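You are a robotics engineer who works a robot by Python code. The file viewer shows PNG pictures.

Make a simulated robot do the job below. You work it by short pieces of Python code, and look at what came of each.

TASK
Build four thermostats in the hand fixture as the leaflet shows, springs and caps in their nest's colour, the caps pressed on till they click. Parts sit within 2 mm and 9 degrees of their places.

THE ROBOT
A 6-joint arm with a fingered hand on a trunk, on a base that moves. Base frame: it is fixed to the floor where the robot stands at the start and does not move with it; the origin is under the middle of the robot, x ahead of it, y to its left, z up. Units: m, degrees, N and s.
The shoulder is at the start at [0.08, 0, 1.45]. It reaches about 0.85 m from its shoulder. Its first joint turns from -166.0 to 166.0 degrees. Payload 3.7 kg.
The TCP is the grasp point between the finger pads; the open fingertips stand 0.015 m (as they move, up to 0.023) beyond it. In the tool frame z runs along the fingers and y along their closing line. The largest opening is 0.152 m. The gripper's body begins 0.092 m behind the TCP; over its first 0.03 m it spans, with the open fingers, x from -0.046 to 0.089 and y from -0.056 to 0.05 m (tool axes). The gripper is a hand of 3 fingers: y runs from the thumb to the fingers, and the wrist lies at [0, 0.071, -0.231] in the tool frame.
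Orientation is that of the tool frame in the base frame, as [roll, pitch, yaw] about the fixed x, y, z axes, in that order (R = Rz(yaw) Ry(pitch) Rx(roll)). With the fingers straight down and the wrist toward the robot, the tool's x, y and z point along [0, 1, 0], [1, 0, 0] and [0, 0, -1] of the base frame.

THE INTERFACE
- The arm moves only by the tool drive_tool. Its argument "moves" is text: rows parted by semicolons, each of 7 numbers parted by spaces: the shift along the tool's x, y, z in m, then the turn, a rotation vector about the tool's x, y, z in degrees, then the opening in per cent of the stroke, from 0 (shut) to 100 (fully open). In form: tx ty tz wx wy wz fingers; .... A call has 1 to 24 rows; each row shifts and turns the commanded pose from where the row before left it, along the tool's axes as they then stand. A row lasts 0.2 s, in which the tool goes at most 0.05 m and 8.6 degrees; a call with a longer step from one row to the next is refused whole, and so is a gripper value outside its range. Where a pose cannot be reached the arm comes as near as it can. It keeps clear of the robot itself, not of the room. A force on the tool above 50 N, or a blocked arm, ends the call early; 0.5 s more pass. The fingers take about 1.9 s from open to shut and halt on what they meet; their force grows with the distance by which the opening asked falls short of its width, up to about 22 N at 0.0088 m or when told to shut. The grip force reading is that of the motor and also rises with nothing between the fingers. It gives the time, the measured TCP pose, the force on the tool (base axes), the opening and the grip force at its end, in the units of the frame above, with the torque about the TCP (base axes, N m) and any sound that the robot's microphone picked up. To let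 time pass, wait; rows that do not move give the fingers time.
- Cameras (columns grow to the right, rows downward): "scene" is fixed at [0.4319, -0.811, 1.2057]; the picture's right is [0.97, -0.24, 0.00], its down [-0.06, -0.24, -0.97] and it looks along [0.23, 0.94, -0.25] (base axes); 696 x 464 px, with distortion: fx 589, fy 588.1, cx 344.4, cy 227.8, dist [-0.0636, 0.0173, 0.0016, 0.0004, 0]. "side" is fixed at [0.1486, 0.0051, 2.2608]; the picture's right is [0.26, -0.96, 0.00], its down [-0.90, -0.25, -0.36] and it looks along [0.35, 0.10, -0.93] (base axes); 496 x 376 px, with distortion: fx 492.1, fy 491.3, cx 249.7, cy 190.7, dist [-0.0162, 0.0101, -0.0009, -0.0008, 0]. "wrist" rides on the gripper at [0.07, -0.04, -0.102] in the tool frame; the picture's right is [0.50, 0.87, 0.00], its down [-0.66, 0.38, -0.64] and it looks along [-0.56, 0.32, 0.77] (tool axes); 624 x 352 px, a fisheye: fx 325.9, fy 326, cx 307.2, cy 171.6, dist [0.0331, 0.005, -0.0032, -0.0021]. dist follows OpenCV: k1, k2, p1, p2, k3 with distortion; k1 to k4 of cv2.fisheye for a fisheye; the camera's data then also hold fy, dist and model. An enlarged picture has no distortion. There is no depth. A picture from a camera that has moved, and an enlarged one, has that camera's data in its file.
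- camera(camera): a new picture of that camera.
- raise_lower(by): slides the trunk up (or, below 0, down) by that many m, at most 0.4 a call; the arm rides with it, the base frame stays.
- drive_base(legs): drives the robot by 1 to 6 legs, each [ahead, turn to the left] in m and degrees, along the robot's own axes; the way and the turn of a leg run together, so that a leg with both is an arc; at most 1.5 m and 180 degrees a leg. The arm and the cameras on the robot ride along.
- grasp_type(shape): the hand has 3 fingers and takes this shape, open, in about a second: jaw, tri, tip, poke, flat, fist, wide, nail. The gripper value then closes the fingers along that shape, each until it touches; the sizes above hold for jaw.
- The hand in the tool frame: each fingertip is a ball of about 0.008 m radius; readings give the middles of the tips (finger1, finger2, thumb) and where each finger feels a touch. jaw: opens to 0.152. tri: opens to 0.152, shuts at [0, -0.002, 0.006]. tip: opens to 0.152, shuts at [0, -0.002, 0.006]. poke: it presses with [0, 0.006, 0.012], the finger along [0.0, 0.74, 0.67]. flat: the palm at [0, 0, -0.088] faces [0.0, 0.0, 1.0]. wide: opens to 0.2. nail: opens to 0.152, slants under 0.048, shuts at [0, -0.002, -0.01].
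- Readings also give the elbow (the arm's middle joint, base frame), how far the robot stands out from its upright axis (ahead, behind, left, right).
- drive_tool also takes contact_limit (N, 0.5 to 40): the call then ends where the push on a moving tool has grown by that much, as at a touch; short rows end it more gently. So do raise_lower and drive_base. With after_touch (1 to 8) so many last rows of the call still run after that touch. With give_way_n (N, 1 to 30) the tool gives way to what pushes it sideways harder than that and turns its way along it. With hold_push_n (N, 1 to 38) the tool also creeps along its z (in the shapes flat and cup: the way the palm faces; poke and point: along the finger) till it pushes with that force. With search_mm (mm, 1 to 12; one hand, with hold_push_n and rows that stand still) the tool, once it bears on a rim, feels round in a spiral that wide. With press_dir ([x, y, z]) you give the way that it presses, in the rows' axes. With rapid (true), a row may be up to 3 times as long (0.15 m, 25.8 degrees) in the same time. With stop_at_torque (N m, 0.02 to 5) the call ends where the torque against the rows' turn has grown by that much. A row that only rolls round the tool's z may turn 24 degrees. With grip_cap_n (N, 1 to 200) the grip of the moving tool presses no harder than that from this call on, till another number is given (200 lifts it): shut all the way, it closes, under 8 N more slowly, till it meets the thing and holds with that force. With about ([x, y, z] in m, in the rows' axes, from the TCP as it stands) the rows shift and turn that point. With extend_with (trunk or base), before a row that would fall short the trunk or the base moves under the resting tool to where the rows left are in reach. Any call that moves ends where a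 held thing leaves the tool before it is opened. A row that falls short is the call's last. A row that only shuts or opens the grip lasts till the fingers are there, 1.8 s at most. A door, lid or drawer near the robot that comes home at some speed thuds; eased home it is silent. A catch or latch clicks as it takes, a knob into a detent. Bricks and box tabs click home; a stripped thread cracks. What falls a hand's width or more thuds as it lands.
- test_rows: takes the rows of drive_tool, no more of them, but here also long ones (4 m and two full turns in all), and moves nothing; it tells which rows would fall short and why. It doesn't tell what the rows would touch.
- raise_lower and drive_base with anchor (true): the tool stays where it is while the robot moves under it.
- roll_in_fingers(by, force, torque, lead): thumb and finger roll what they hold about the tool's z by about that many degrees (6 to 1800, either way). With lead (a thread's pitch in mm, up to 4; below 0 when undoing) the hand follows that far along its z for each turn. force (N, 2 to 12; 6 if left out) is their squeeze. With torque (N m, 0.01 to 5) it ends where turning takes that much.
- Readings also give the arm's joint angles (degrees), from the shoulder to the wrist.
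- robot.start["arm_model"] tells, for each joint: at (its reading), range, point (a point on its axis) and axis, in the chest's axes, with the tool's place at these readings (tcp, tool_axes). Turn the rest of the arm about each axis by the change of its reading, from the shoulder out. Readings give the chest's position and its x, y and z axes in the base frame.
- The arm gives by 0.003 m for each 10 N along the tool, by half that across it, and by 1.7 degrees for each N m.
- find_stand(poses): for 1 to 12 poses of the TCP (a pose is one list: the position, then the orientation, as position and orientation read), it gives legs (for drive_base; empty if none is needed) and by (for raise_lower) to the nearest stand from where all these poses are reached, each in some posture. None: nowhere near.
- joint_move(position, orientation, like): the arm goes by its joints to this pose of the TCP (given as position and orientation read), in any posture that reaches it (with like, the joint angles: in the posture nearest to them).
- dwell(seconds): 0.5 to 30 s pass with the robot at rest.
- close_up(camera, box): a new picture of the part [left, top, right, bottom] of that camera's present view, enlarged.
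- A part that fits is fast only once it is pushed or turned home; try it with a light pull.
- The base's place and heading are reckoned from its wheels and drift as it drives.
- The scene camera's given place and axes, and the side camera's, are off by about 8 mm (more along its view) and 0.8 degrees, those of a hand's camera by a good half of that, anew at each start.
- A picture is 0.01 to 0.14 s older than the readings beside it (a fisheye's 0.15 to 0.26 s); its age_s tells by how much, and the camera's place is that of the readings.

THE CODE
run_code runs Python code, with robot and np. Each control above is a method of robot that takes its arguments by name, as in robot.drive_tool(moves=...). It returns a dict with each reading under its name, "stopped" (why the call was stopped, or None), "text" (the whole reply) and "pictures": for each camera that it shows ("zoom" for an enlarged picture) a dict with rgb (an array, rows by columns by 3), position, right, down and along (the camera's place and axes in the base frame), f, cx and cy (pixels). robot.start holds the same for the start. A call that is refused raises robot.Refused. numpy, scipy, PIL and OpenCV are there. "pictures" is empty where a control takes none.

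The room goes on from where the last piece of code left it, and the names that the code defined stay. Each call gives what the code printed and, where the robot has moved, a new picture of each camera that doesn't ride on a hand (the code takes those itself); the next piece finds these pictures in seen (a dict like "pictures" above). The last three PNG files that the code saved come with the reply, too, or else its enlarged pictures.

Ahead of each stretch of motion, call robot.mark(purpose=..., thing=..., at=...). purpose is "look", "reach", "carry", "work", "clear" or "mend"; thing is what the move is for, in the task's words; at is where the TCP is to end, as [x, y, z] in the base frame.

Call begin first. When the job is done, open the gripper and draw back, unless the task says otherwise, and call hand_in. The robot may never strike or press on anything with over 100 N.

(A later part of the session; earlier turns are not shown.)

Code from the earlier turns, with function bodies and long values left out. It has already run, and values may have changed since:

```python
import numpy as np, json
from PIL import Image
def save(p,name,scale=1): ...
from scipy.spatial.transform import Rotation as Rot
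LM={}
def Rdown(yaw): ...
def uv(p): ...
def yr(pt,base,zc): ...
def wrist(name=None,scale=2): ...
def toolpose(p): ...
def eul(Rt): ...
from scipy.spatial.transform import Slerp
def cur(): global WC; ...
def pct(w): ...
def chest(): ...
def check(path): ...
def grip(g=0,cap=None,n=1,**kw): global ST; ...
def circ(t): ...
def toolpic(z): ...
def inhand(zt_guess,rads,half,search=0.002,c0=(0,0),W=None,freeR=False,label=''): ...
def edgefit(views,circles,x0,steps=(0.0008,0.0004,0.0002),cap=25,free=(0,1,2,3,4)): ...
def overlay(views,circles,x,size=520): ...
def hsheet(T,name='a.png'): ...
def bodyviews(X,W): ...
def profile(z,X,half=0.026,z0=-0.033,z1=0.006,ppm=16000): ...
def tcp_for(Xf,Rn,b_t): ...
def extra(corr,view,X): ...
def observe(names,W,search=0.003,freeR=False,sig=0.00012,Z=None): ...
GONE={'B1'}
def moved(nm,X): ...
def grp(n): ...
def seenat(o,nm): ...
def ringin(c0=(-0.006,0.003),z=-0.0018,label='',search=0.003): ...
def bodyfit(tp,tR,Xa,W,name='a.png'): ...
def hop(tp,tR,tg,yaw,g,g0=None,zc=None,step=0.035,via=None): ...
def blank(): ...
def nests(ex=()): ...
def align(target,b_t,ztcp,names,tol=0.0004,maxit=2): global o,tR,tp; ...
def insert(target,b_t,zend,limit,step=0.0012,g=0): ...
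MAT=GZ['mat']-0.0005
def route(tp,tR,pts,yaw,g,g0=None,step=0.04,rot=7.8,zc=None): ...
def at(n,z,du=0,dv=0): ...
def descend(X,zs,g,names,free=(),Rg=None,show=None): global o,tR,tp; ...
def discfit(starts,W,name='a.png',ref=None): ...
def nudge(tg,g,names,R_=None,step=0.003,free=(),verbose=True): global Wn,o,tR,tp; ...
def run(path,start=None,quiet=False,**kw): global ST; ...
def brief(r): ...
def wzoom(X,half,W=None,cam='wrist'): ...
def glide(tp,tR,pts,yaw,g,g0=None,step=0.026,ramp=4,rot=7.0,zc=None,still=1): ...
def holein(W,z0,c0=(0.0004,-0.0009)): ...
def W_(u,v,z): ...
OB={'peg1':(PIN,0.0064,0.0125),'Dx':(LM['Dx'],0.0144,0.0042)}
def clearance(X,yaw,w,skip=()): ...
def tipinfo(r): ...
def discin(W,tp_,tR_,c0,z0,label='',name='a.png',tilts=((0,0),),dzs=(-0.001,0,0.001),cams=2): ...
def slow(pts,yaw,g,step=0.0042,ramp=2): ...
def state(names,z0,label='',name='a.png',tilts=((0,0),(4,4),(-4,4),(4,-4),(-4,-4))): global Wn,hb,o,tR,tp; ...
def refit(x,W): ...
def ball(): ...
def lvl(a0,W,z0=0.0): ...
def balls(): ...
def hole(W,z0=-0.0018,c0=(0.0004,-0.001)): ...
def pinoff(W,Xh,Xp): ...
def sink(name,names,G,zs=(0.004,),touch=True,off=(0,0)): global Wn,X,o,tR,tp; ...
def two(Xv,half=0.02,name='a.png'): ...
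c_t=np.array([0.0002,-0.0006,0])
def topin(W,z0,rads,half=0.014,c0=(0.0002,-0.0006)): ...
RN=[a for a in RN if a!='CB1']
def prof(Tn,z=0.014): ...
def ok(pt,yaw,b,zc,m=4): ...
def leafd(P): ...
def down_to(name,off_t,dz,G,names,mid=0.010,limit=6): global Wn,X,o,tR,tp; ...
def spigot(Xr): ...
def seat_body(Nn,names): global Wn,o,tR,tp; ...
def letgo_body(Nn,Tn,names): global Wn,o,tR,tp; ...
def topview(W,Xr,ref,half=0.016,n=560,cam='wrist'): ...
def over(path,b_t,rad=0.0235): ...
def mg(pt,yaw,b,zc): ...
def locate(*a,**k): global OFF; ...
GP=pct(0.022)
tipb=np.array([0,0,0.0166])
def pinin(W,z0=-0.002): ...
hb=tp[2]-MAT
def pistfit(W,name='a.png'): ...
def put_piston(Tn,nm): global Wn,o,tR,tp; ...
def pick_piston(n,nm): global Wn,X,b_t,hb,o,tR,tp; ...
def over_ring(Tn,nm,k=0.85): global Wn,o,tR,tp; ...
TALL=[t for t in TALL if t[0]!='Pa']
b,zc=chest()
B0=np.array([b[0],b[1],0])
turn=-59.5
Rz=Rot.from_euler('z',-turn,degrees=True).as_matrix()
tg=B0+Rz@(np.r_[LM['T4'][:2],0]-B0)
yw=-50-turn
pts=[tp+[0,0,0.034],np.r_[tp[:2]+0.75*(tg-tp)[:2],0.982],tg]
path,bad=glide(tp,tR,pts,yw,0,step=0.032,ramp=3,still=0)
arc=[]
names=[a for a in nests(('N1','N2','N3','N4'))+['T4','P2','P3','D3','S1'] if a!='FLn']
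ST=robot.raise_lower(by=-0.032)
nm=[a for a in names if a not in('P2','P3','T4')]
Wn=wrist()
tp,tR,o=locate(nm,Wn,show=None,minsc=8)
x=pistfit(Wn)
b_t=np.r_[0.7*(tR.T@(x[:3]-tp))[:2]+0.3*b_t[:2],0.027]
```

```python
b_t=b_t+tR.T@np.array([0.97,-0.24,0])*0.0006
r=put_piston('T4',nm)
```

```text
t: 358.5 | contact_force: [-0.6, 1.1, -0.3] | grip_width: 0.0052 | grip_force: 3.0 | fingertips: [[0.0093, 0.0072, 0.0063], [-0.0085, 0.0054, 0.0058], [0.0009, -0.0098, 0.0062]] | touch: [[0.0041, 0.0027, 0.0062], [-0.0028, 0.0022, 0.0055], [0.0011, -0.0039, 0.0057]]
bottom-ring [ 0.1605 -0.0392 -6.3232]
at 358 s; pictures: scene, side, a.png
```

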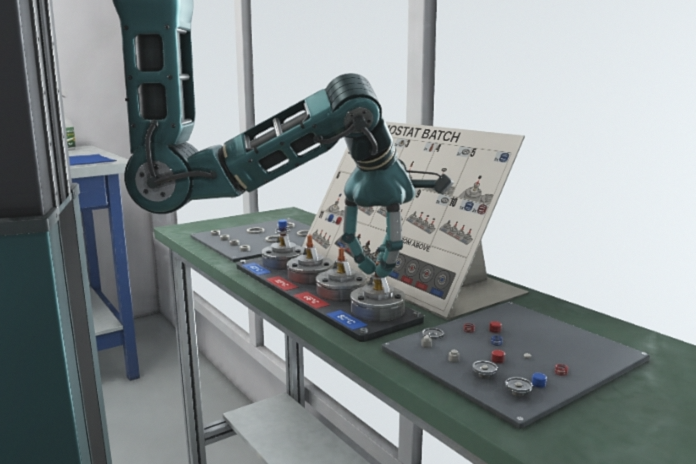

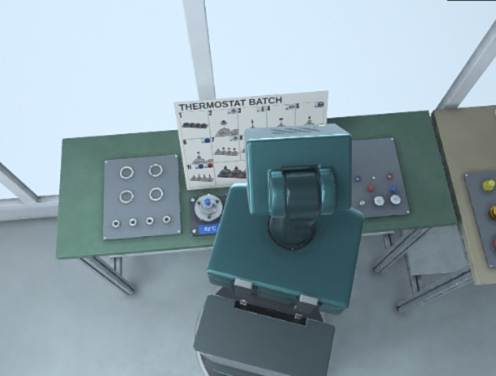

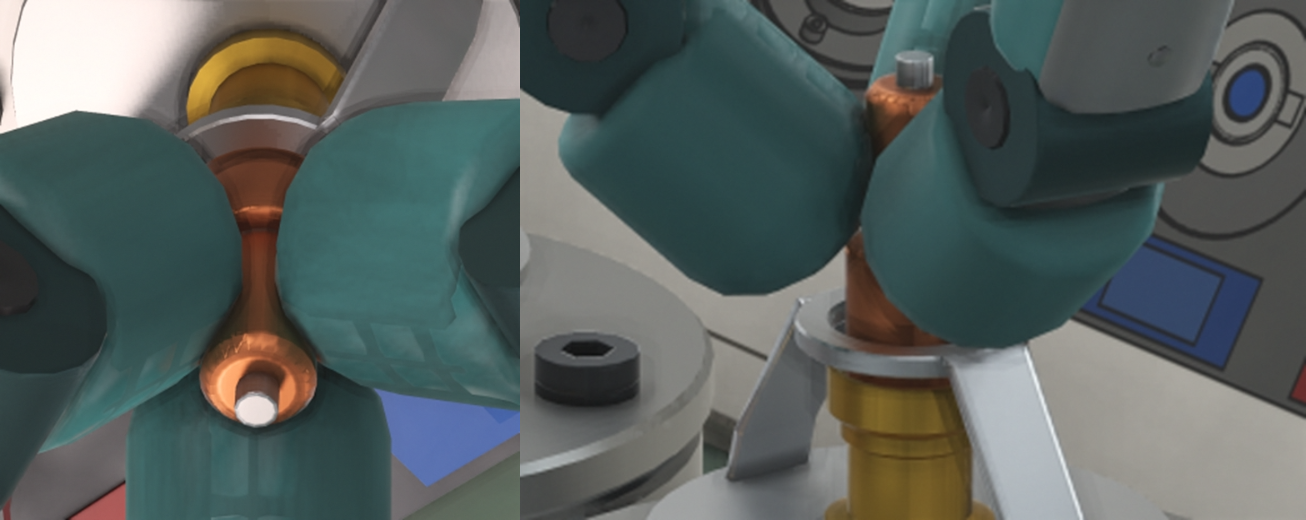

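```python
b,zc=chest()
def scan(n,w,skip=()):
    X_=LM[n]; rg=yr(np.r_[X_[:2],MAT],b,zc)
    print(n,rg,' '.join('%d:%.1f%s'%(y,clearance(X_,y,w,(n,)+tuple(skip))[0]*1000,clearance(X_,y,w,(n,)+tuple(skip))[1]) for y in range(-100,21,10)))
scan('D4',0.036); scan('D3',0.036); scan('D3',0.036,('D4',)); scan('Dx',0.036)
for n in ('S1','S2','S4'): scan(n,0.023,('D3','D4','Dx'))
for n in ('CR1','CR2','CB2'): scan(n,0.025,('D3','D4','Dx'))
Image.fromarray(wzoom(W_(0.71,-0.45,MAT),0.11,cam='side')['rgb']).resize((900,680)).save('a.png')
Image.fromarray(wzoom(W_(0.71,-0.45,MAT),0.08,cam='scene')['rgb']).save('b.png')
```

```text
D4 (-120, 10) -100:-24.3D3 -90:-16.8D3 -80:-12.7CB2 -70:-18.0CB2 -60:-11.7CB2 -50:-5.6CB2 -40:0.1CB2 -30:5.2CB2 -20:6.6CR2 -10:0.5D3 0:-7.3D3 10:-15.7D3 20:-24.3D3
D3 (-115, -10) -100:-16.5peg2 -90:-8.6peg2 -80:-0.2peg2 -70:-1.4CR2 -60:-9.2CR2 -50:-17.4CR2 -40:-24.3D4 -30:-16.8D4 -20:-8.4D4 -10:-9.4CB2 0:-11.1CB2 10:-7.9peg2 20:-16.5peg2
D3 (-115, -10) -100:-16.5peg2 -90:-8.6peg2 -80:-0.2peg2 -70:-1.4CR2 -60:-9.2CR2 -50:-17.4CR2 -40:-11.4CR2 -30:-3.5CR2 -20:-0.6CB2 -10:-9.4CB2 0:-11.1CB2 10:-7.9peg2 20:-16.5peg2
Dx (-100, -10) -100:-14.5peg1 -90:-16.5S1 -80:-7.3S1 -70:-1.1peg1 -60:3.1peg2 -50:7.6peg2 -40:12.9peg1 -30:12.1peg1 -20:8.0peg1 -10:3.1peg1 0:-2.4peg1 10:-8.3peg1 20:-14.5peg1
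S1 (-95, 5) -100:-15.5CR1 -90:-9.3CR1 -80:-3.3CR1 -70:2.2CR1 -60:-0.1S2 -50:-8.5S2 -40:-17.0S2 -30:-9.4S2 -20:-1.0S2 -10:-2.9CR1 0:-8.9CR1 10:-15.1CR1 20:-15.5CR1
S2 (-100, 10) -100:-17.0S1 -90:-15.7CR2 -80:-12.8CR2 -70:-4.5CR2 -60:2.8pegS3 -50:-5.6pegS3 -40:-14.1pegS3 -30:-15.1CR1 -20:-14.7CR1 -10:-7.6CR1 0:-0.8CR1 10:-8.5S1 20:-17.0S1
S4 (-110, -25) -100:-14.1pegS3 -90:-6.8pegS3 -80:1.7pegS3 -70:7.9CR2 -60:10.4CR2 -50:10.3CB2 -40:4.1CB2 -30:-2.7CB2 -20:-9.9CB2 -10:-17.5CB2 0:-11.9CB2 10:-5.5pegS3 20:-14.1pegS3
CR1 (-95, 20) -100:-7.1S2 -90:-14.2S2 -80:-13.8S2 -70:-6.7S2 -60:-8.0S1 -50:-14.2S1 -40:-14.6S1 -30:-8.4S1 -20:-2.4S1 -10:3.1S1 0:6.0S2 10:-0.3S2 20:-7.1S2
CR2 (-110, 0) -100:-11.1pegS3 -90:-11.6pegS3 -80:-4.8pegS3 -70:1.7pegS3 -60:-3.8peg2 -50:-11.4peg2 -40:-9.3peg2 -30:-14.8S2 -20:-11.9S2 -10:-3.6S2 0:2.1pegS3 10:-4.4pegS3 20:-11.1pegS3
CB2 (-115, -10) -100:-0.2CR2 -90:-1.8S4 -80:-9.0S4 -70:-16.6S4 -60:-11.0S4 -50:-3.7S4 -40:3.3S4 -30:4.1pegS3 -20:1.2pegS3 -10:4.2pegS3 0:4.0CR2 10:-0.7CR2 20:-0.2CR2
at 358 s; pictures: a.png, b.png
```

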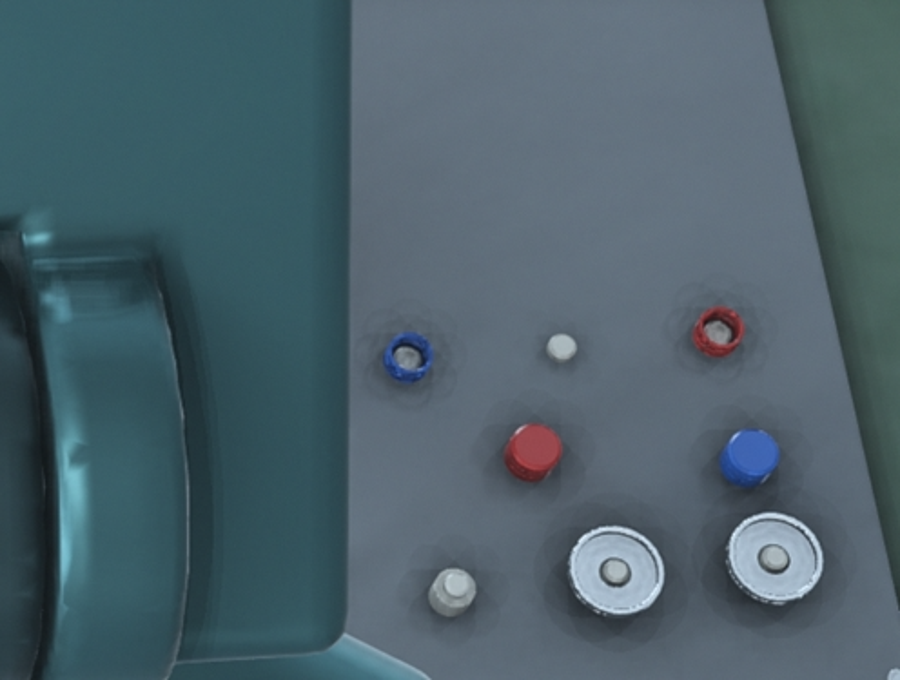

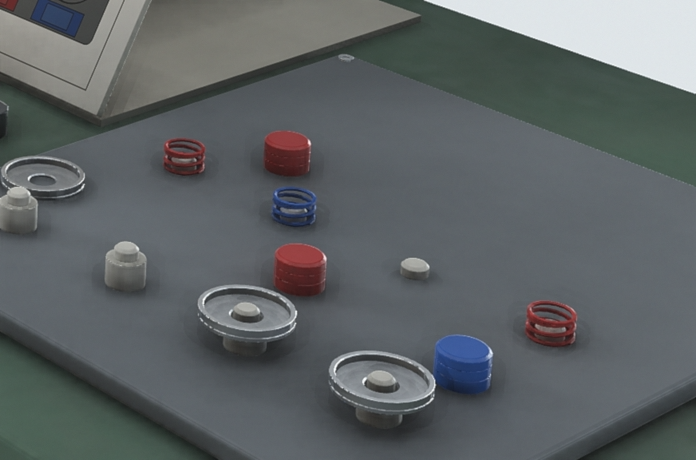

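```python
LM['P4']=LM['T4']+[0,0,0.0234]; TALL=TALL+[('pist4',LM['T4'],0.006,0.9385)]
yw=-26; t1=tp+[0,0,0.0003]
tg=np.r_[(LM['D4']-Rdown(yw)@c_t)[:2],MAT+0.05]
pts=[t1+[0,0,0.034],W_(0.635,-0.32,0.97),np.r_[tg[:2]+[-0.008,0.022],tg[2]+0.014],tg]
path,bad=glide(t1,tR,pts,yw,pct(0.04),g0=GP,step=0.04,ramp=3,still=0)
print(len(path),bad,over(path,tipb,rad=0.035), min(mg(p_,eul(R_)[2],*chest())[0] for p_,R_,g_ in path)); print([np.round((p_-t1)*1000).tolist() for p_,_,_ in path[:5]])
assert not bad
robot.mark(purpose='clear',thing='piston in nest 4',at=[float(x) for x in t1])
r=run([(t1,tR,GP)]*2,start=(tp,tR),quiet=None); tipinfo(r)
robot.mark(purpose='reach',thing='disc',at=[float(x) for x in np.r_[tg[:2],MAT+0.0076]])
r=run(path,start=(t1,tR),quiet=None)
ST=robot.grasp_type(shape='nail'); brief(ST); cur()
Wn=wrist(); tp,tR,o=locate(RN,Wn,show='a.png',minsc=8,free=('D4',))
X=seenat(o,'D4') if 'D4' in o else LM['D4']; print('disc in tool',tR.T@(X-tp)*1000); Image.fromarray(prof('T4')).save('b.png')
```

```text
12 [] [('body4', 12), ('pist4', -12)] 2
[[0.0, 0.0, 7.0], [1.0, -3.0, 20.0], [5.0, -19.0, 31.0], [14.0, -50.0, 32.0], [24.0, -85.0, 27.0]]
centre [-0.7  0.8] R 19.2 z [5.  5.9 5.7] w 21.4 F 0.0 None
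t: 363.6 | contact_force: [-0.3, -0.2, 1.0] | grip_width: 0.1432 | grip_force: 0.1 | fingertips: [[0.0719, 0.0419, 0.0076], [-0.0723, 0.0411, 0.0068], [-0.0003, -0.0832, 0.0065]]
tool [ 0.7706 -0.2825  0.9086] [179.72   1.02 -26.16] vs reading [2.  3.9 0.1] resid {'D3': (-0.1, 0.1), 'D4': (0.0, -0.2), 'S1': (0.0, -0.1), 'S2': (0.2, -0.3), 'CR1': (-0.0, 0.1), 'CR2': (-0.4, 0.2), 'CB2': (0.0, -0.3), 'mRnr': (0.1, 0.0)}
disc in tool [ 0.4946 -0.861  38.3763]
at 364 s; pictures: scene, side, a.png, b.png
```

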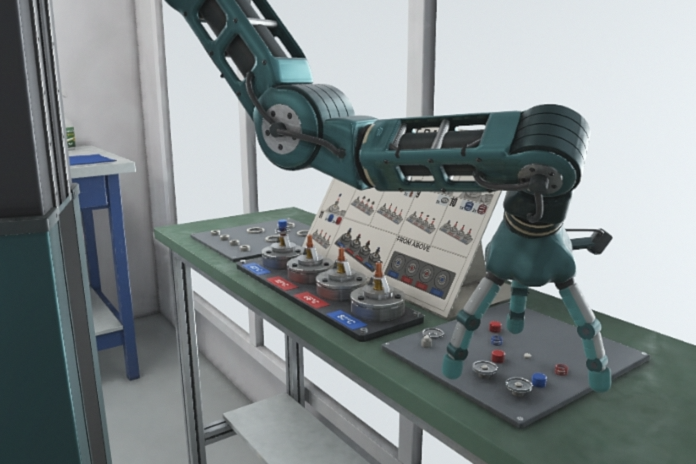

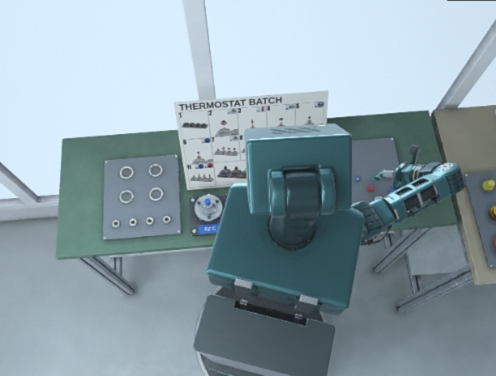

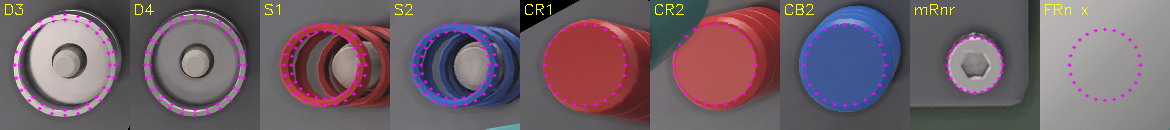

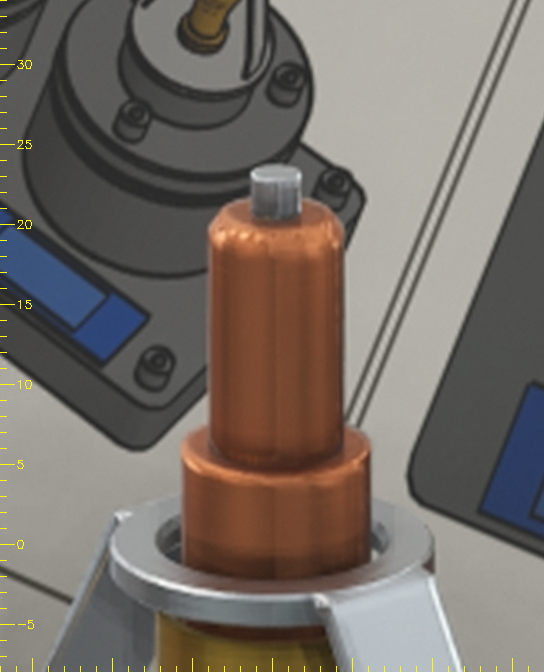

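```python
DH=0.0068; GD=pct(0.036); R1=Rdown(yw)
tg=np.r_[(X-R1@c_t)[:2],MAT+0.019]
zs=[0.050,0.049,0.048,0.047,0.045,0.042,0.037,0.030,0.023,0.019,0.019]
sl=Slerp([0,1],Rot.from_matrix(np.array([tR,R1])))
path=[(np.r_[tp[:2]+(tg-tp)[:2]*min(1,(i+1)/5),MAT+z],sl(min(1,(i+1)/5)).as_matrix(),GD) for i,z in enumerate(zs)]
r=run(path,start=(tp,tR),grip_cap_n=200); tipinfo(r)
Wn=wrist(); tp,tR,o=locate(RN,Wn,show=None,minsc=8,free=('D4',))
X=seenat(o,'D4') if 'D4' in o else LM['D4']; print('disc in tool',tR.T@(X-tp)*1000); two(X,0.04); save(Wn,'b.png',2)
```

```text
t: 366.3 | contact_force: [0.0, 0.6, -0.9] | grip_width: 0.036 | grip_force: 0.0 | fingertips: [[0.0227, 0.0128, -0.0105], [-0.0214, 0.0131, -0.0095], [0.0003, -0.028, -0.01]]
centre [ 0.6 -1.6] R 26.4 z [-10.5  -9.5 -10. ] w 36.0 F 0.0 None
tool [ 0.7702 -0.2806  0.8775] [-179.73   -1.34  -25.7 ] vs reading [ 1.3  3.1 -1. ] resid {'D3': (-0.2, 0.1), 'D4': (-0.3, -0.1), 'S2': (0.0, -0.0), 'CR2': (-0.0, 0.5), 'CB2': (-0.8, -0.1), 'mRnr': (0.2, 0.1)}
disc in tool [0.5008 1.0488 7.3214]
at 366 s; pictures: scene, side, a.png, b.png
```

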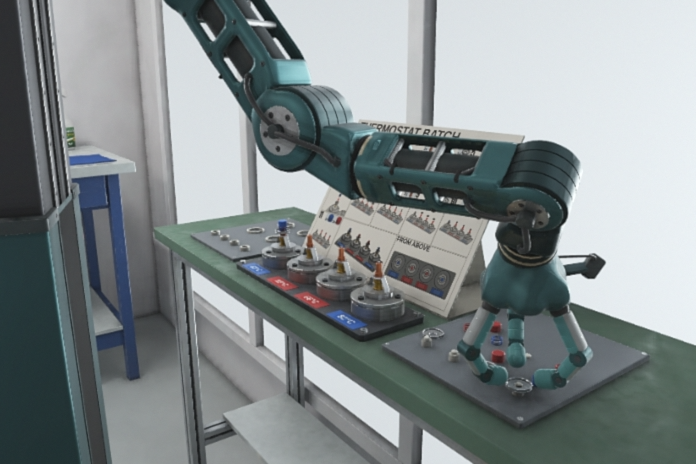

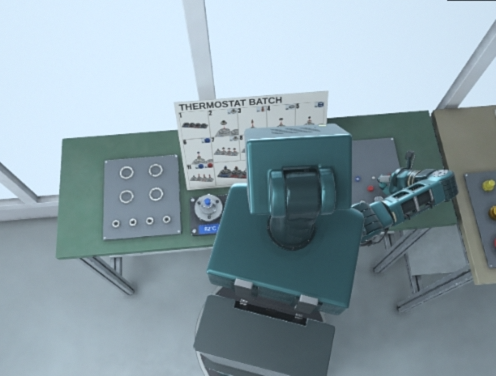

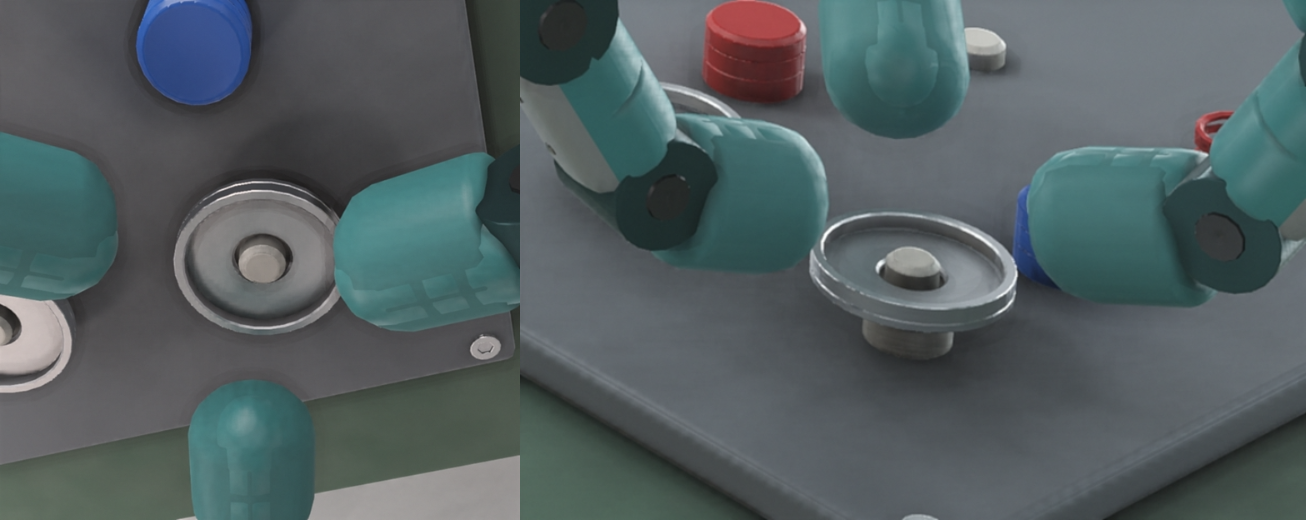

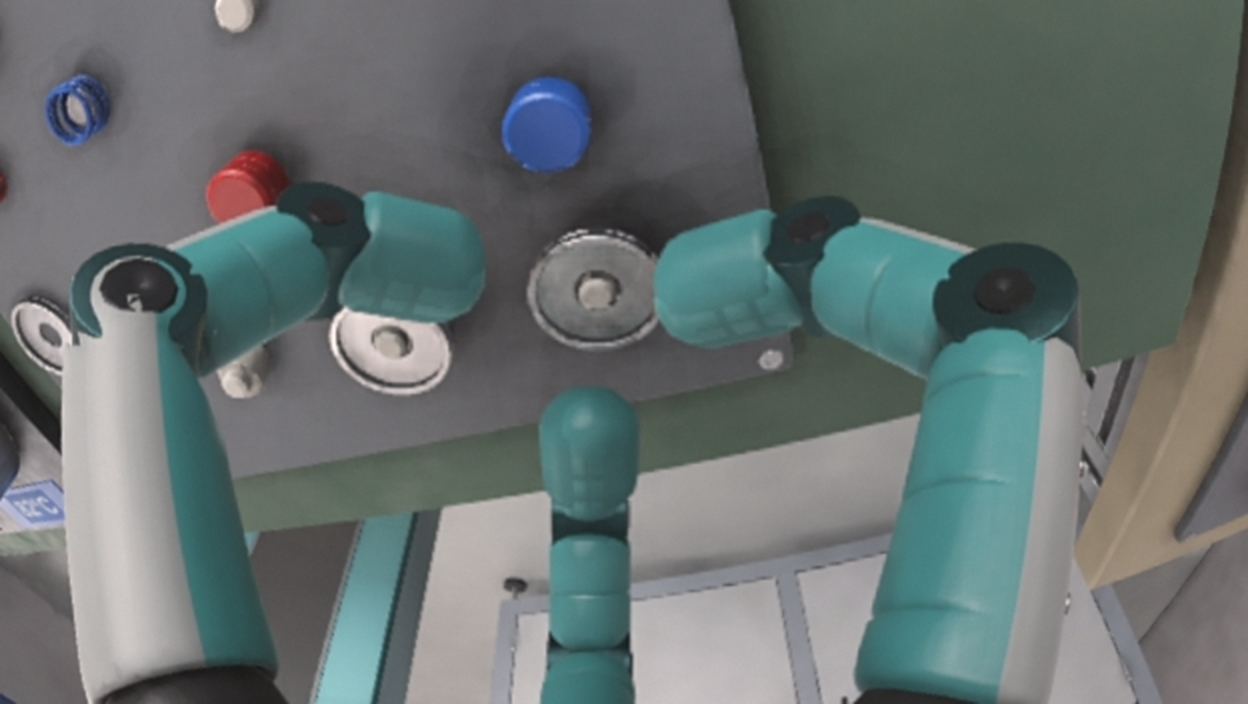

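```python
print(ST['position'],ST['orientation'],ST['joint angles'])
Wn=wrist(); tp,tR,o=locate(RN+['Dx'],Wn,show='a.png',minsc=8,free=('D4',))
print(eul(toolpose(Wn)[1]))
```

```text
[0.7689, -0.2837, 0.8785] [-179.7, -1.3, -25.7] [48.9, 32.0, 0.0, 56.9, 38.4, -102.2, 71.4]
tool [ 0.77   -0.2809  0.8775] [-179.58   -1.07  -25.84] vs reading [ 1.1  2.8 -1. ] resid {'D3': (-0.7, 0.1), 'D4': (-0.4, -0.3), 'S2': (0.0, 0.0), 'CR2': (-0.0, 0.5), 'CB2': (-0.5, -0.5), 'mRnr': (0.0, 0.0), 'Dx': (0.0, -0.0)}
[-179.6064   -1.2529  -25.9417]
at 366 s; pictures: a.png
```

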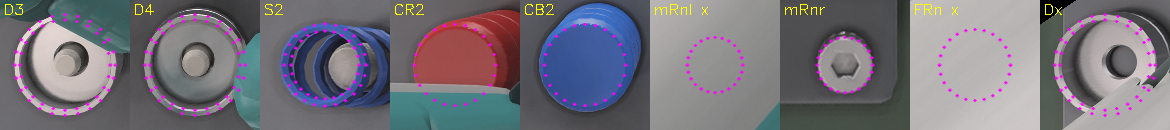

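```python
X=seenat(o,'D4'); X[:2]=0.5*(X[:2]+LM['D4'][:2])
Rc=Slerp([0,1],Rot.from_matrix(np.array([tR,Rdown(yw)])))(0.9).as_matrix()
tg=np.r_[(X-Rdown(yw)@c_t)[:2],MAT+0.0078]; e=(tg-tp); e[:2]*=0.8; print(e*1000)
path=[(tp+e*[f,f,g_],Rc,GD) for f,g_ in ((0.8,0.15),(1,0.4),(1,0.7),(1,0.92),(1,1),(1,1))]
r=run(path,start=(tp,tR),contact_limit=4); tipinfo(r); print(r['orientation'])
Wn=wrist(); tp,tR,o=locate(RN+['Dx'],Wn,show=None,minsc=8,free=('D4',))
X=seenat(o,'D4') if 'D4' in o else LM['D4']; print('disc in tool',tR.T@(X-tp)*1000,'over mat',(tp[2]-MAT)*1000); two(X,0.03)
```

```text
[ -0.0578  -1.1404 -11.611 ]
t: 367.7 | contact_force: [0.2, -0.3, 0.0] | grip_width: 0.0353 | grip_force: 0.1 | fingertips: [[0.0227, 0.0128, -0.0105], [-0.0214, 0.0131, -0.0095], [0.0002, -0.0257, -0.0106]]
centre [ 0.6 -0.1] R 25.6 z [-10.5  -9.5 -10.6] w 35.3 F 0.1 None
[-179.9, -0.3, -25.8]
tool [ 0.7707 -0.2824  0.8655] [-179.94   -0.19  -25.65] vs reading [0.3 3.2 0.9] resid {'D3': (-0.5, 0.4), 'D4': (-0.4, -0.1), 'S2': (-0.0, 0.0), 'CR2': (0.8, 0.7), 'CB2': (-0.4, -0.1), 'mRnr': (0.1, 0.1), 'FRn': (-0.1, 0.0), 'Dx': (0.4, -1.0)}
disc in tool [-0.7223 -0.3917 -4.7744] over mat 7.397673813429928
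at 368 s; pictures: scene, side, a.png
```

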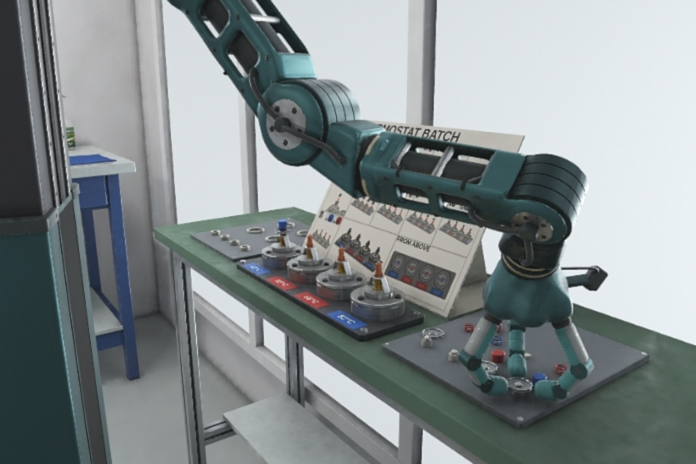

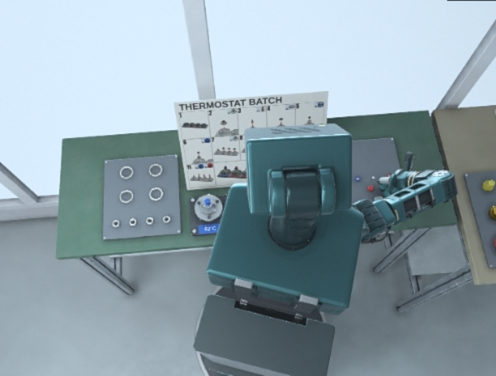

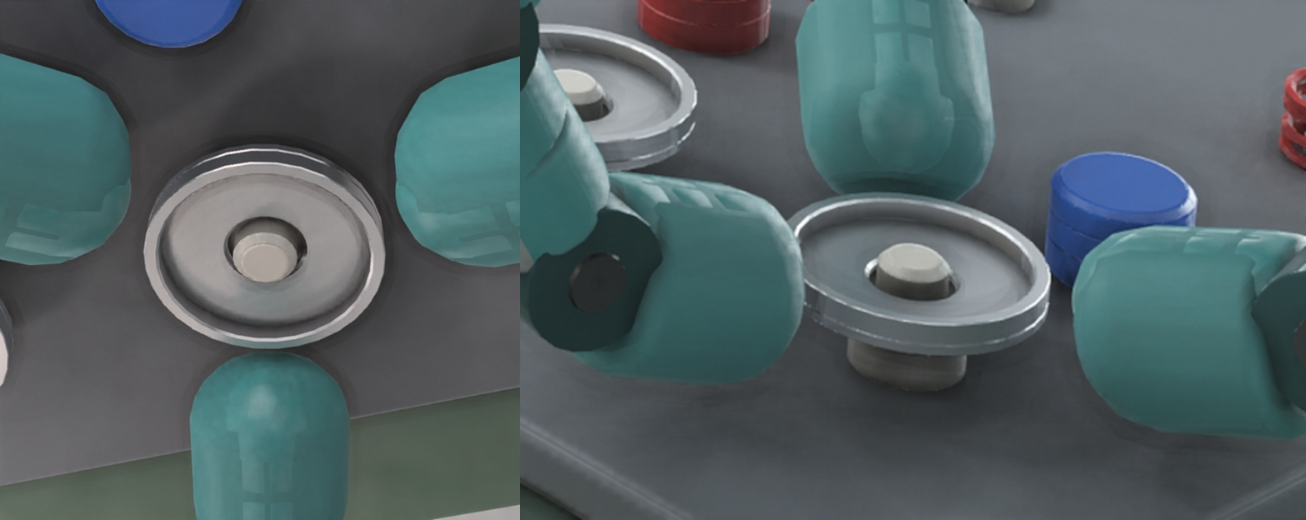

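```python
r=grip(0,cap=2,n=2); tipinfo(r)
Wn=wrist(); tp,tR,o=locate([a for a in RN if a!='D4']+['Dx'],Wn,show=None,minsc=8,verbose=False); print((tp[2]-MAT)*1000)
Xh,im=hole(Wn); two(LM['D4'],0.03)
```

```text
t: 368.9 | contact_force: [1.3, -0.4, 2.4] | mean force: [0.01, 0.08, 0.98] | grip_width: 0.0254 | grip_force: 2.1 | fingertips: [[0.017, 0.0098, -0.0102], [-0.0185, 0.0101, -0.0109], [0.0001, -0.0212, -0.0095]] | touch: [[0.012, 0.0072, -0.0065], [-0.0134, 0.0069, -0.006], [-0.0011, -0.0153, -0.0061]]
centre [-0.8 -0.6] R 20.6 z [-10.2 -10.9  -9.5] | in 5.6 below 3.7 z -6.5 | in 6.0 below 4.9 z -6.0 | in 6.0 below 3.4 z -6.1 w 25.4 F 2.1 None
7.194643180947424
hole [-0.37 -1.02 -1.8 ] 20 rim [-0.34 -1.04 -4.3 ] 31
at 369 s; pictures: scene, side, a.png
```

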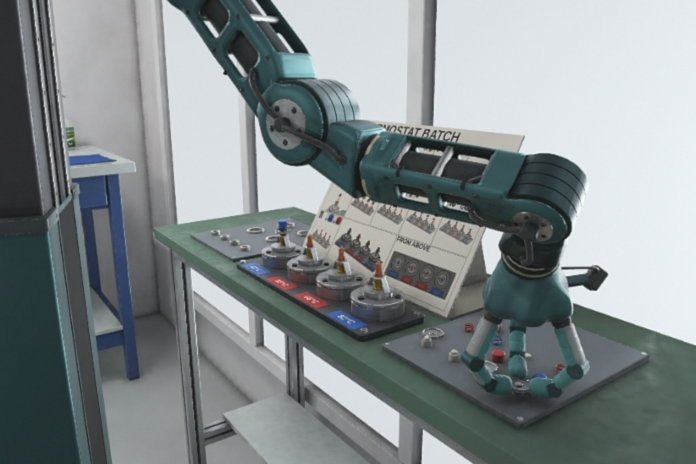

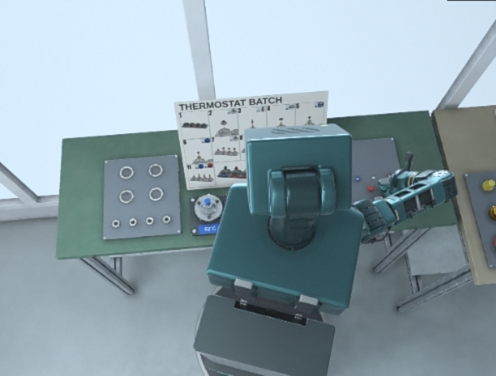

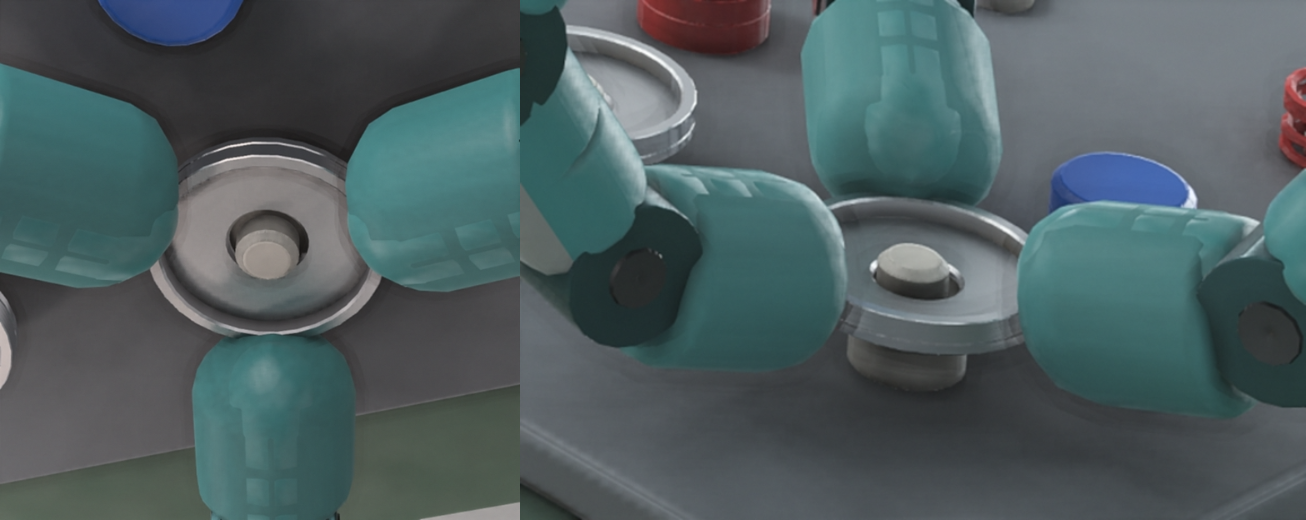

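```python
robot.mark(purpose='carry',thing='disc to nest 2',at=[float(x) for x in LM['T2']+[0,0,0.0073]])
RD=[a for a in RN if a!='D4']+['Dx']
r=run([(tp+[0,0,dz],tR,0) for dz in (0.0006,0.0015,0.0026,0.0037,0.0045,0.0048,0.0048)],start=(tp,tR),quiet=None); tipinfo(r); print(r['contact_force'])
Wn=wrist(); tp,tR,o=locate(RD,Wn,show=None,minsc=8,verbose=False); print((tp[2]-MAT)*1000)
Xh,im=hole(Wn); two(LM['D4'],0.03)
```

```text
centre [-0.1 -1. ] R 20.2 z [-10.2 -10.3  -9.5] | in 6.9 below 6.2 z -4.0 | in 5.7 below 8.9 z -1.4 | in 6.4 below 6.7 z -2.8 w 24.2 F 2.5 None
[0.2, -0.7, -0.5]
11.30385359011754
hole [ 0.7  -1.86 -1.8 ] 22 rim [ 0.8  -1.66 -4.3 ] 26
at 371 s; pictures: scene, side, a.png
```

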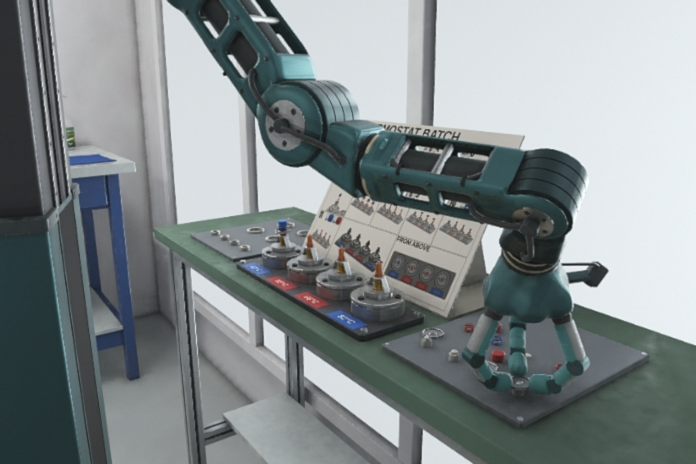

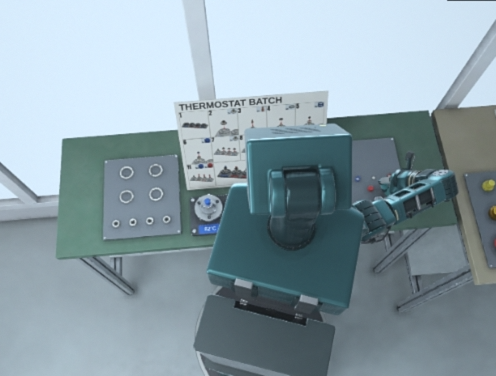

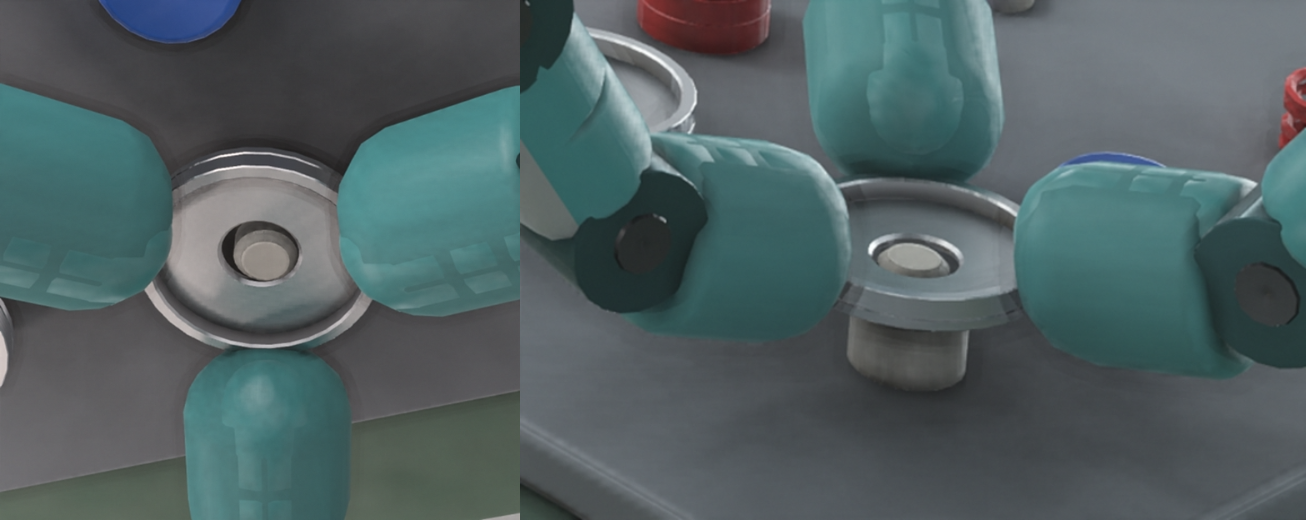

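```python
robot.mark(purpose='carry',thing='disc to nest 4',at=[float(x) for x in LM['T4']+[0,0,0.0073]])
GONE.add('D4'); OB['peg4']=(LM['D4'],0.0064,0.0125); OB.pop('D4'); RN=[a for a in RN if a!='D4']
up=[(tp+[0,0,dz],tR,0) for dz in (0.001,0.003,0.006,0.010)]
t1=up[-1][0]
p2,bad=glide(t1,tR,[t1+[0,0,0.012],W_(0.628,-0.49,0.905),W_(0.634,-0.405,0.935)],-33,0,step=0.009,ramp=2,still=1)
path=up+p2; print(len(path),bad,[round(np.linalg.norm(path[i+1][0]-path[i][0])*1000,1) for i in range(len(path)-1)])
assert not bad and len(path)<=24
r=run(path,start=(tp,tR),quiet=None); tipinfo(r)
Wn=wrist(); tp,tR,o=locate(RN+['Dx'],Wn,show=None,minsc=8)
Xh,im=hole(Wn); two(tp,0.03)
```

```text
25 [] [np.float64(2.0), np.float64(3.0), np.float64(4.0), np.float64(2.4), np.float64(4.6), np.float64(6.2), np.float64(7.6), np.float64(8.5), np.float64(8.5), np.float64(8.5), np.float64(8.5), np.float64(8.5), np.float64(8.5), np.float64(8.5), np.float64(8.5), np.float64(8.5), np.float64(8.5), np.float64(8.5), np.float64(8.5), np.float64(8.5), np.float64(7.7), np.float64(5.1), np.float64(2.4), np.float64(0.0)]
Traceback (most recent call last):
  File "code218", line 7, in <module>
    assert not bad and len(path)<=24
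           ^^^^^^^^^^^^^^^^^^^^^^^^^
AssertionError
at 371 s; pictures: none, as the robot has not moved
```

```python
def smoothpath(tp,tR,pts,yaw,g,vmax,up=(1,2,3,4,5,6,7,8),down=(7,4.5,2),still=1,nmax=24,rc=0.012):
    """row lengths (mm) ramp up, hold, ramp down, along the rounded polyline"""
    P=np.array([tp]+[np.asarray(p,float) for p in pts]); S=np.r_[0,np.cumsum(np.linalg.norm(np.diff(P,axis=0),axis=1))]
    ss=np.linspace(0,S[-1],int(S[-1]/0.0005)+2); Q=np.array([np.interp(ss,S,P[:,i]) for i in range(3)]).T
    k=int(rc/0.0005); k=min(k,len(Q)//2-1); Qe=np.r_[2*Q[0]-Q[k:0:-1],Q,2*Q[-1]-Q[-2:-k-2:-1]]; ker=np.hanning(2*k+1); ker/=ker.sum()
    Q=np.array([np.convolve(Qe[:,i],ker,'valid') for i in range(3)]).T; S=np.r_[0,np.cumsum(np.linalg.norm(np.diff(Q,axis=0),axis=1))]; L=S[-1]*1000
    up=[u for u in up if u<vmax]; down=[d for d in down if d<vmax]; n=max(0,int(np.ceil((L-sum(up)-sum(down))/vmax)))
    w=np.array(list(up)+[vmax]*n+list(down),float); tt=np.cumsum(w)/w.sum()*S[-1]
    H=np.r_[0,np.cumsum(np.linalg.norm(np.diff(Q[:,:2],axis=0),axis=1))]; H/=max(H[-1],1e-9); sl=Slerp([0,1],Rot.from_matrix(np.array([tR,Rdown(yaw)])))
    path=[(np.array([np.interp(t,S,Q[:,i]) for i in range(3)]),sl(min(1,np.interp(t,S,H))).as_matrix(),g) for t in tt]; path+=[path[-1]]*still
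    bad=check(path); print('rows',len(path),'L %.0f vmax %.1f'%(L,w.max()/w.sum()*L),bad); return path,bad
path,bad=smoothpath(tp,tR,[tp+[0,0,0.02],W_(0.628,-0.49,0.903),W_(0.634,-0.412,0.932)],-33,0,9)
assert not bad and len(path)<=24
r=run(path,start=(tp,tR),quiet=None); tipinfo(r)
Wn=wrist(); tp,tR,o=locate(RN+['Dx'],Wn,show=None,minsc=8)
Xh,im=hole(Wn); two(tp,0.03)
```

```text
rows 23 L 148 vmax 9.0 []
centre [-0.1 -1. ] R 20.2 z [-10.2 -10.3  -9.5] | in 7.2 below 7.7 z -2.5 | in 7.0 below 7.8 z -2.5 | in 6.3 below 6.5 z -3.0 w 24.2 F 1.8 None
tool [ 0.739  -0.164   0.9309] [179.5   -0.27 -33.16] vs reading [ 0.6  1.6 -0.4] resid {'D3': (-0.2, -0.1), 'mRnl': (-0.0, -0.0), 'mRnr': (0.1, 0.0), 'FRf': (-0.1, 0.1), 'FRn': (0.1, 0.1), 'Dx': (0.4, -0.2)}
hole [ 1.18 -2.27 -1.8 ] 23 rim [ 1.06 -2.16 -4.3 ] 28
at 375 s; pictures: scene, side, a.png
```

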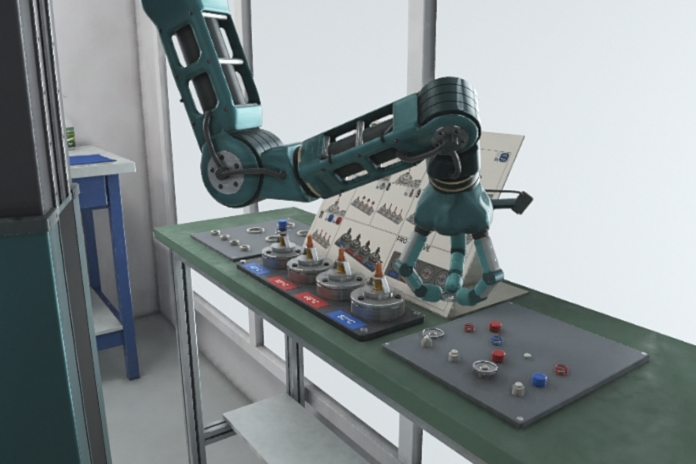

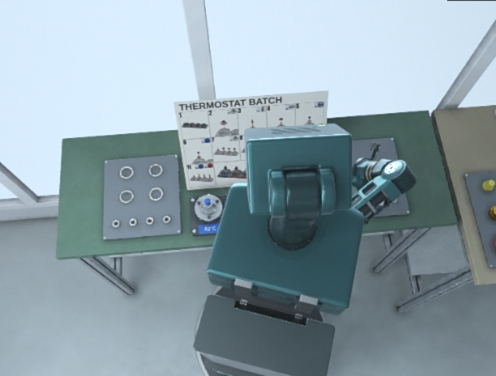

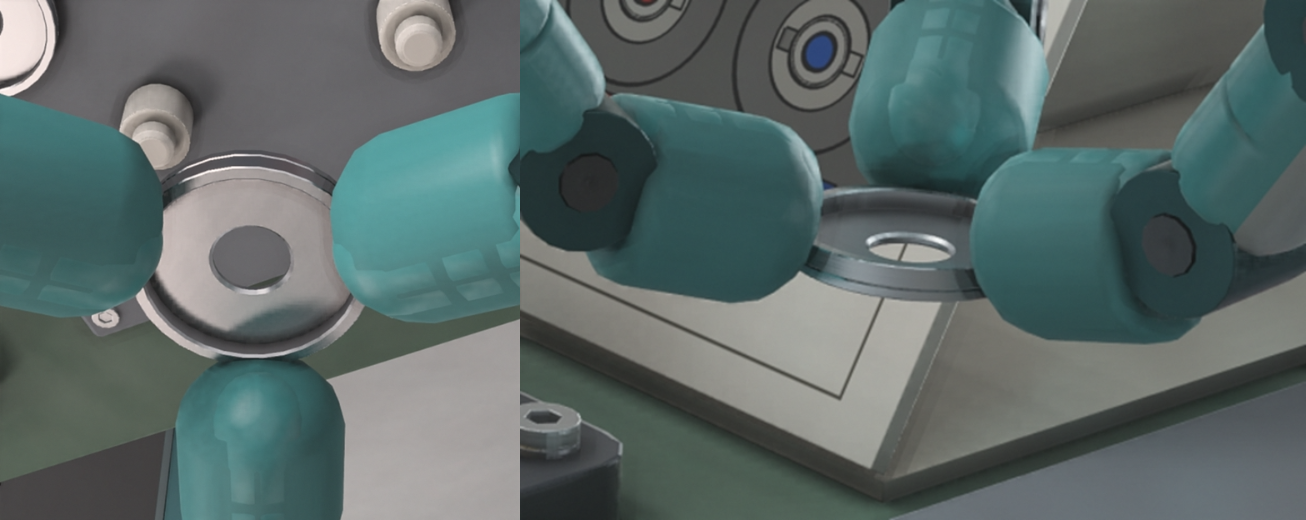

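```python
b_t=np.array([0.0001,-0.0015,0.0015]); yw=-42
tg=LM['P4']+[0,0,0.0045]-Rdown(yw)@b_t
path,bad=smoothpath(tp,tR,[W_(0.639,-0.32,0.948),np.r_[tg[:2],0.9475]+[0.002,-0.006,0],tg],yw,0,9,up=(2,4,6,8),down=(7,5,3,1.5))
print(min(mg(p_,eul(R_)[2],*chest())[0] for p_,R_,g_ in path))
assert not bad and len(path)<=24
r=run(path,start=(tp,tR),quiet=None); tipinfo(r)
N4N=['n2a','n2b','n2c','n3a','n3b','n3c','n4a','n4b','n4c','FLf','FRf','FRn','mRnl','mRfl','S1','D3','T4','T3','P4']
Wn=wrist(); tp,tR,o=locate(N4N,Wn,show='b.png',minsc=8,free=('P4',))
Xh,im=hole(Wn); two(LM['P4'],0.02); print('disc-pin',(tp+tR@b_t-LM['P4'])*1000)
```

```text
rows 23 L 156 vmax 8.7 []
4
centre [-0.1 -1. ] R 20.2 z [-10.2 -10.3  -9.5] | in 6.5 below 7.8 z -2.4 | in 6.2 below 6.8 z -3.5 | in 6.1 below 7.1 z -2.4 w 23.8 F 2.0 None
tool [ 0.69   -0.0173  0.9447] [-179.75    0.08  -42.07] vs reading [0.1 2.1 0.9] resid {'n2a': (-0.0, -0.0), 'n3a': (-0.1, -0.1), 'n4b': (-0.0, -0.0), 'n4c': (-0.2, 0.2), 'FLf': (0.1, -0.1), 'mRnl': (0.0, 0.0), 'T4': (0.0, -0.0), 'T3': (0.1, 0.2), 'P4': (-0.1, 0.5)}
hole [ 1.38 -2.33 -1.8 ] 24 rim [ 1.07 -2.06 -4.3 ] 31
disc-pin [-0.4405  0.3192  4.9066]
at 380 s; pictures: scene, side, b.png, a.png
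```

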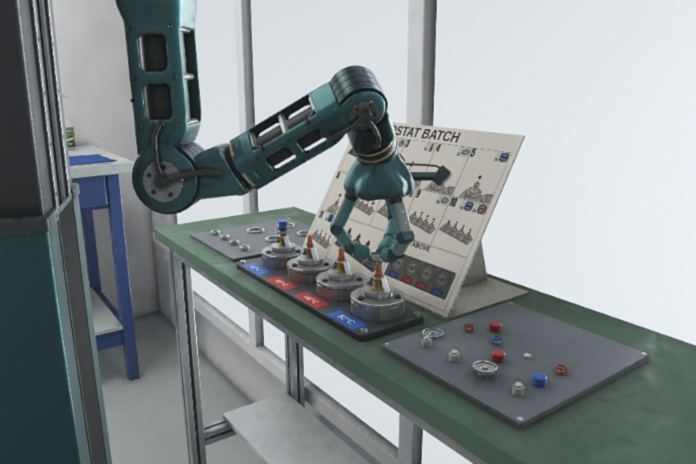

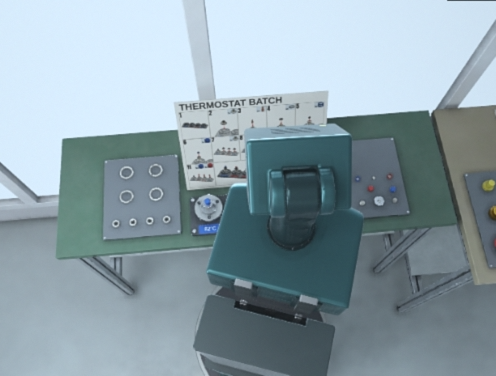

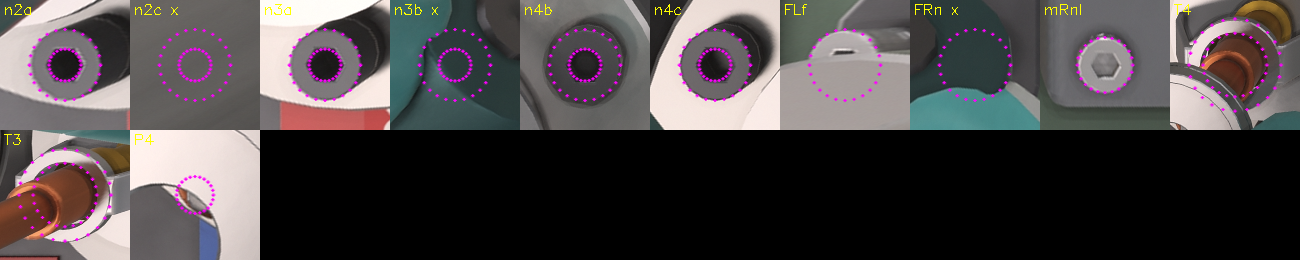

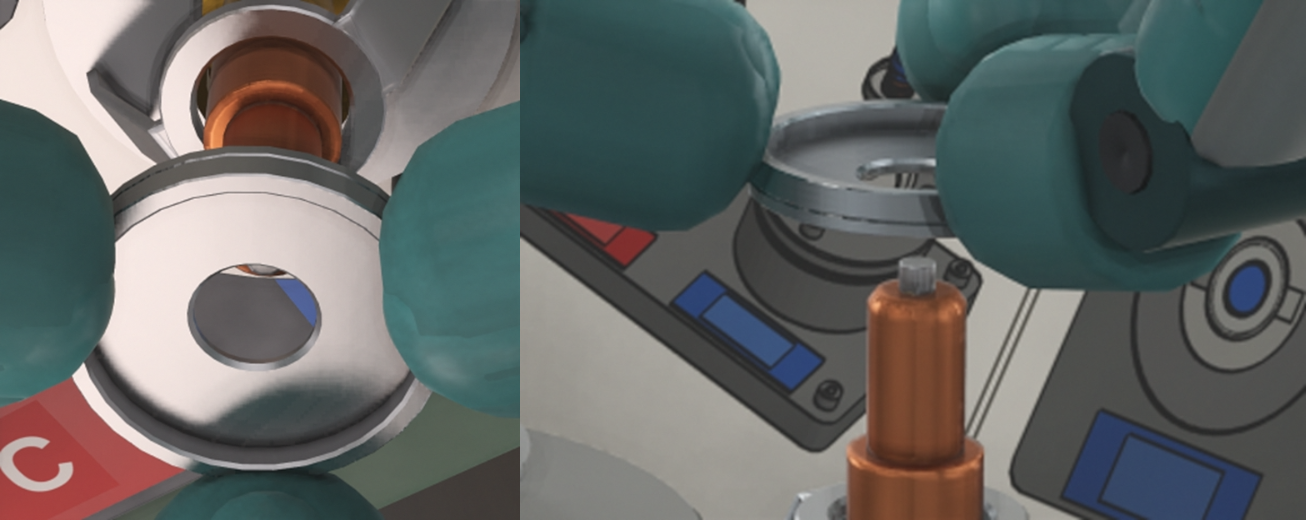

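```python
e=np.array([0.0004,-0.0004,0])
r=run([(tp+e-[0,0,dz],tR,0) for dz in (0.001,0.0026,0.0044,0.0058,0.0063,0.0063)],start=(tp,tR),quiet=None,contact_limit=2); tipinfo(r)
N4M=[a for a in N4N if a not in ('T3','T4','FLf')]
Wn=wrist(); tp,tR,o=locate(N4M,Wn,show=None,minsc=8,free=('P4',))
Xh,im=hole(Wn); two(LM['P4'],0.016); print('disc-pin',(tp+tR@b_t-LM['P4'])*1000)
```

```text
centre [-0.1 -1. ] R 20.2 z [-10.2 -10.3  -9.5] | in 6.1 below 6.8 z -3.4 | in 6.5 below 7.2 z -3.1 | in 6.2 below 6.7 z -2.8 w 23.8 F 2.3 None
tool [ 0.6915 -0.0173  0.9392] [-179.79    0.12  -42.07] vs reading [-0.4  2.  -0.2] resid {'n2a': (0.1, -0.0), 'n3a': (0.0, -0.1), 'n4b': (0.0, -0.1), 'n4c': (-0.1, 0.2), 'mRnl': (-0.0, 0.0), 'P4': (0.4, -0.3)}
hole [ 1.35 -2.25 -1.8 ] 24 rim [ 1.05 -2.06 -4.3 ] 30
disc-pin [ 1.0456  0.3876 -0.5662]
at 381 s; pictures: scene, side, a.png
```

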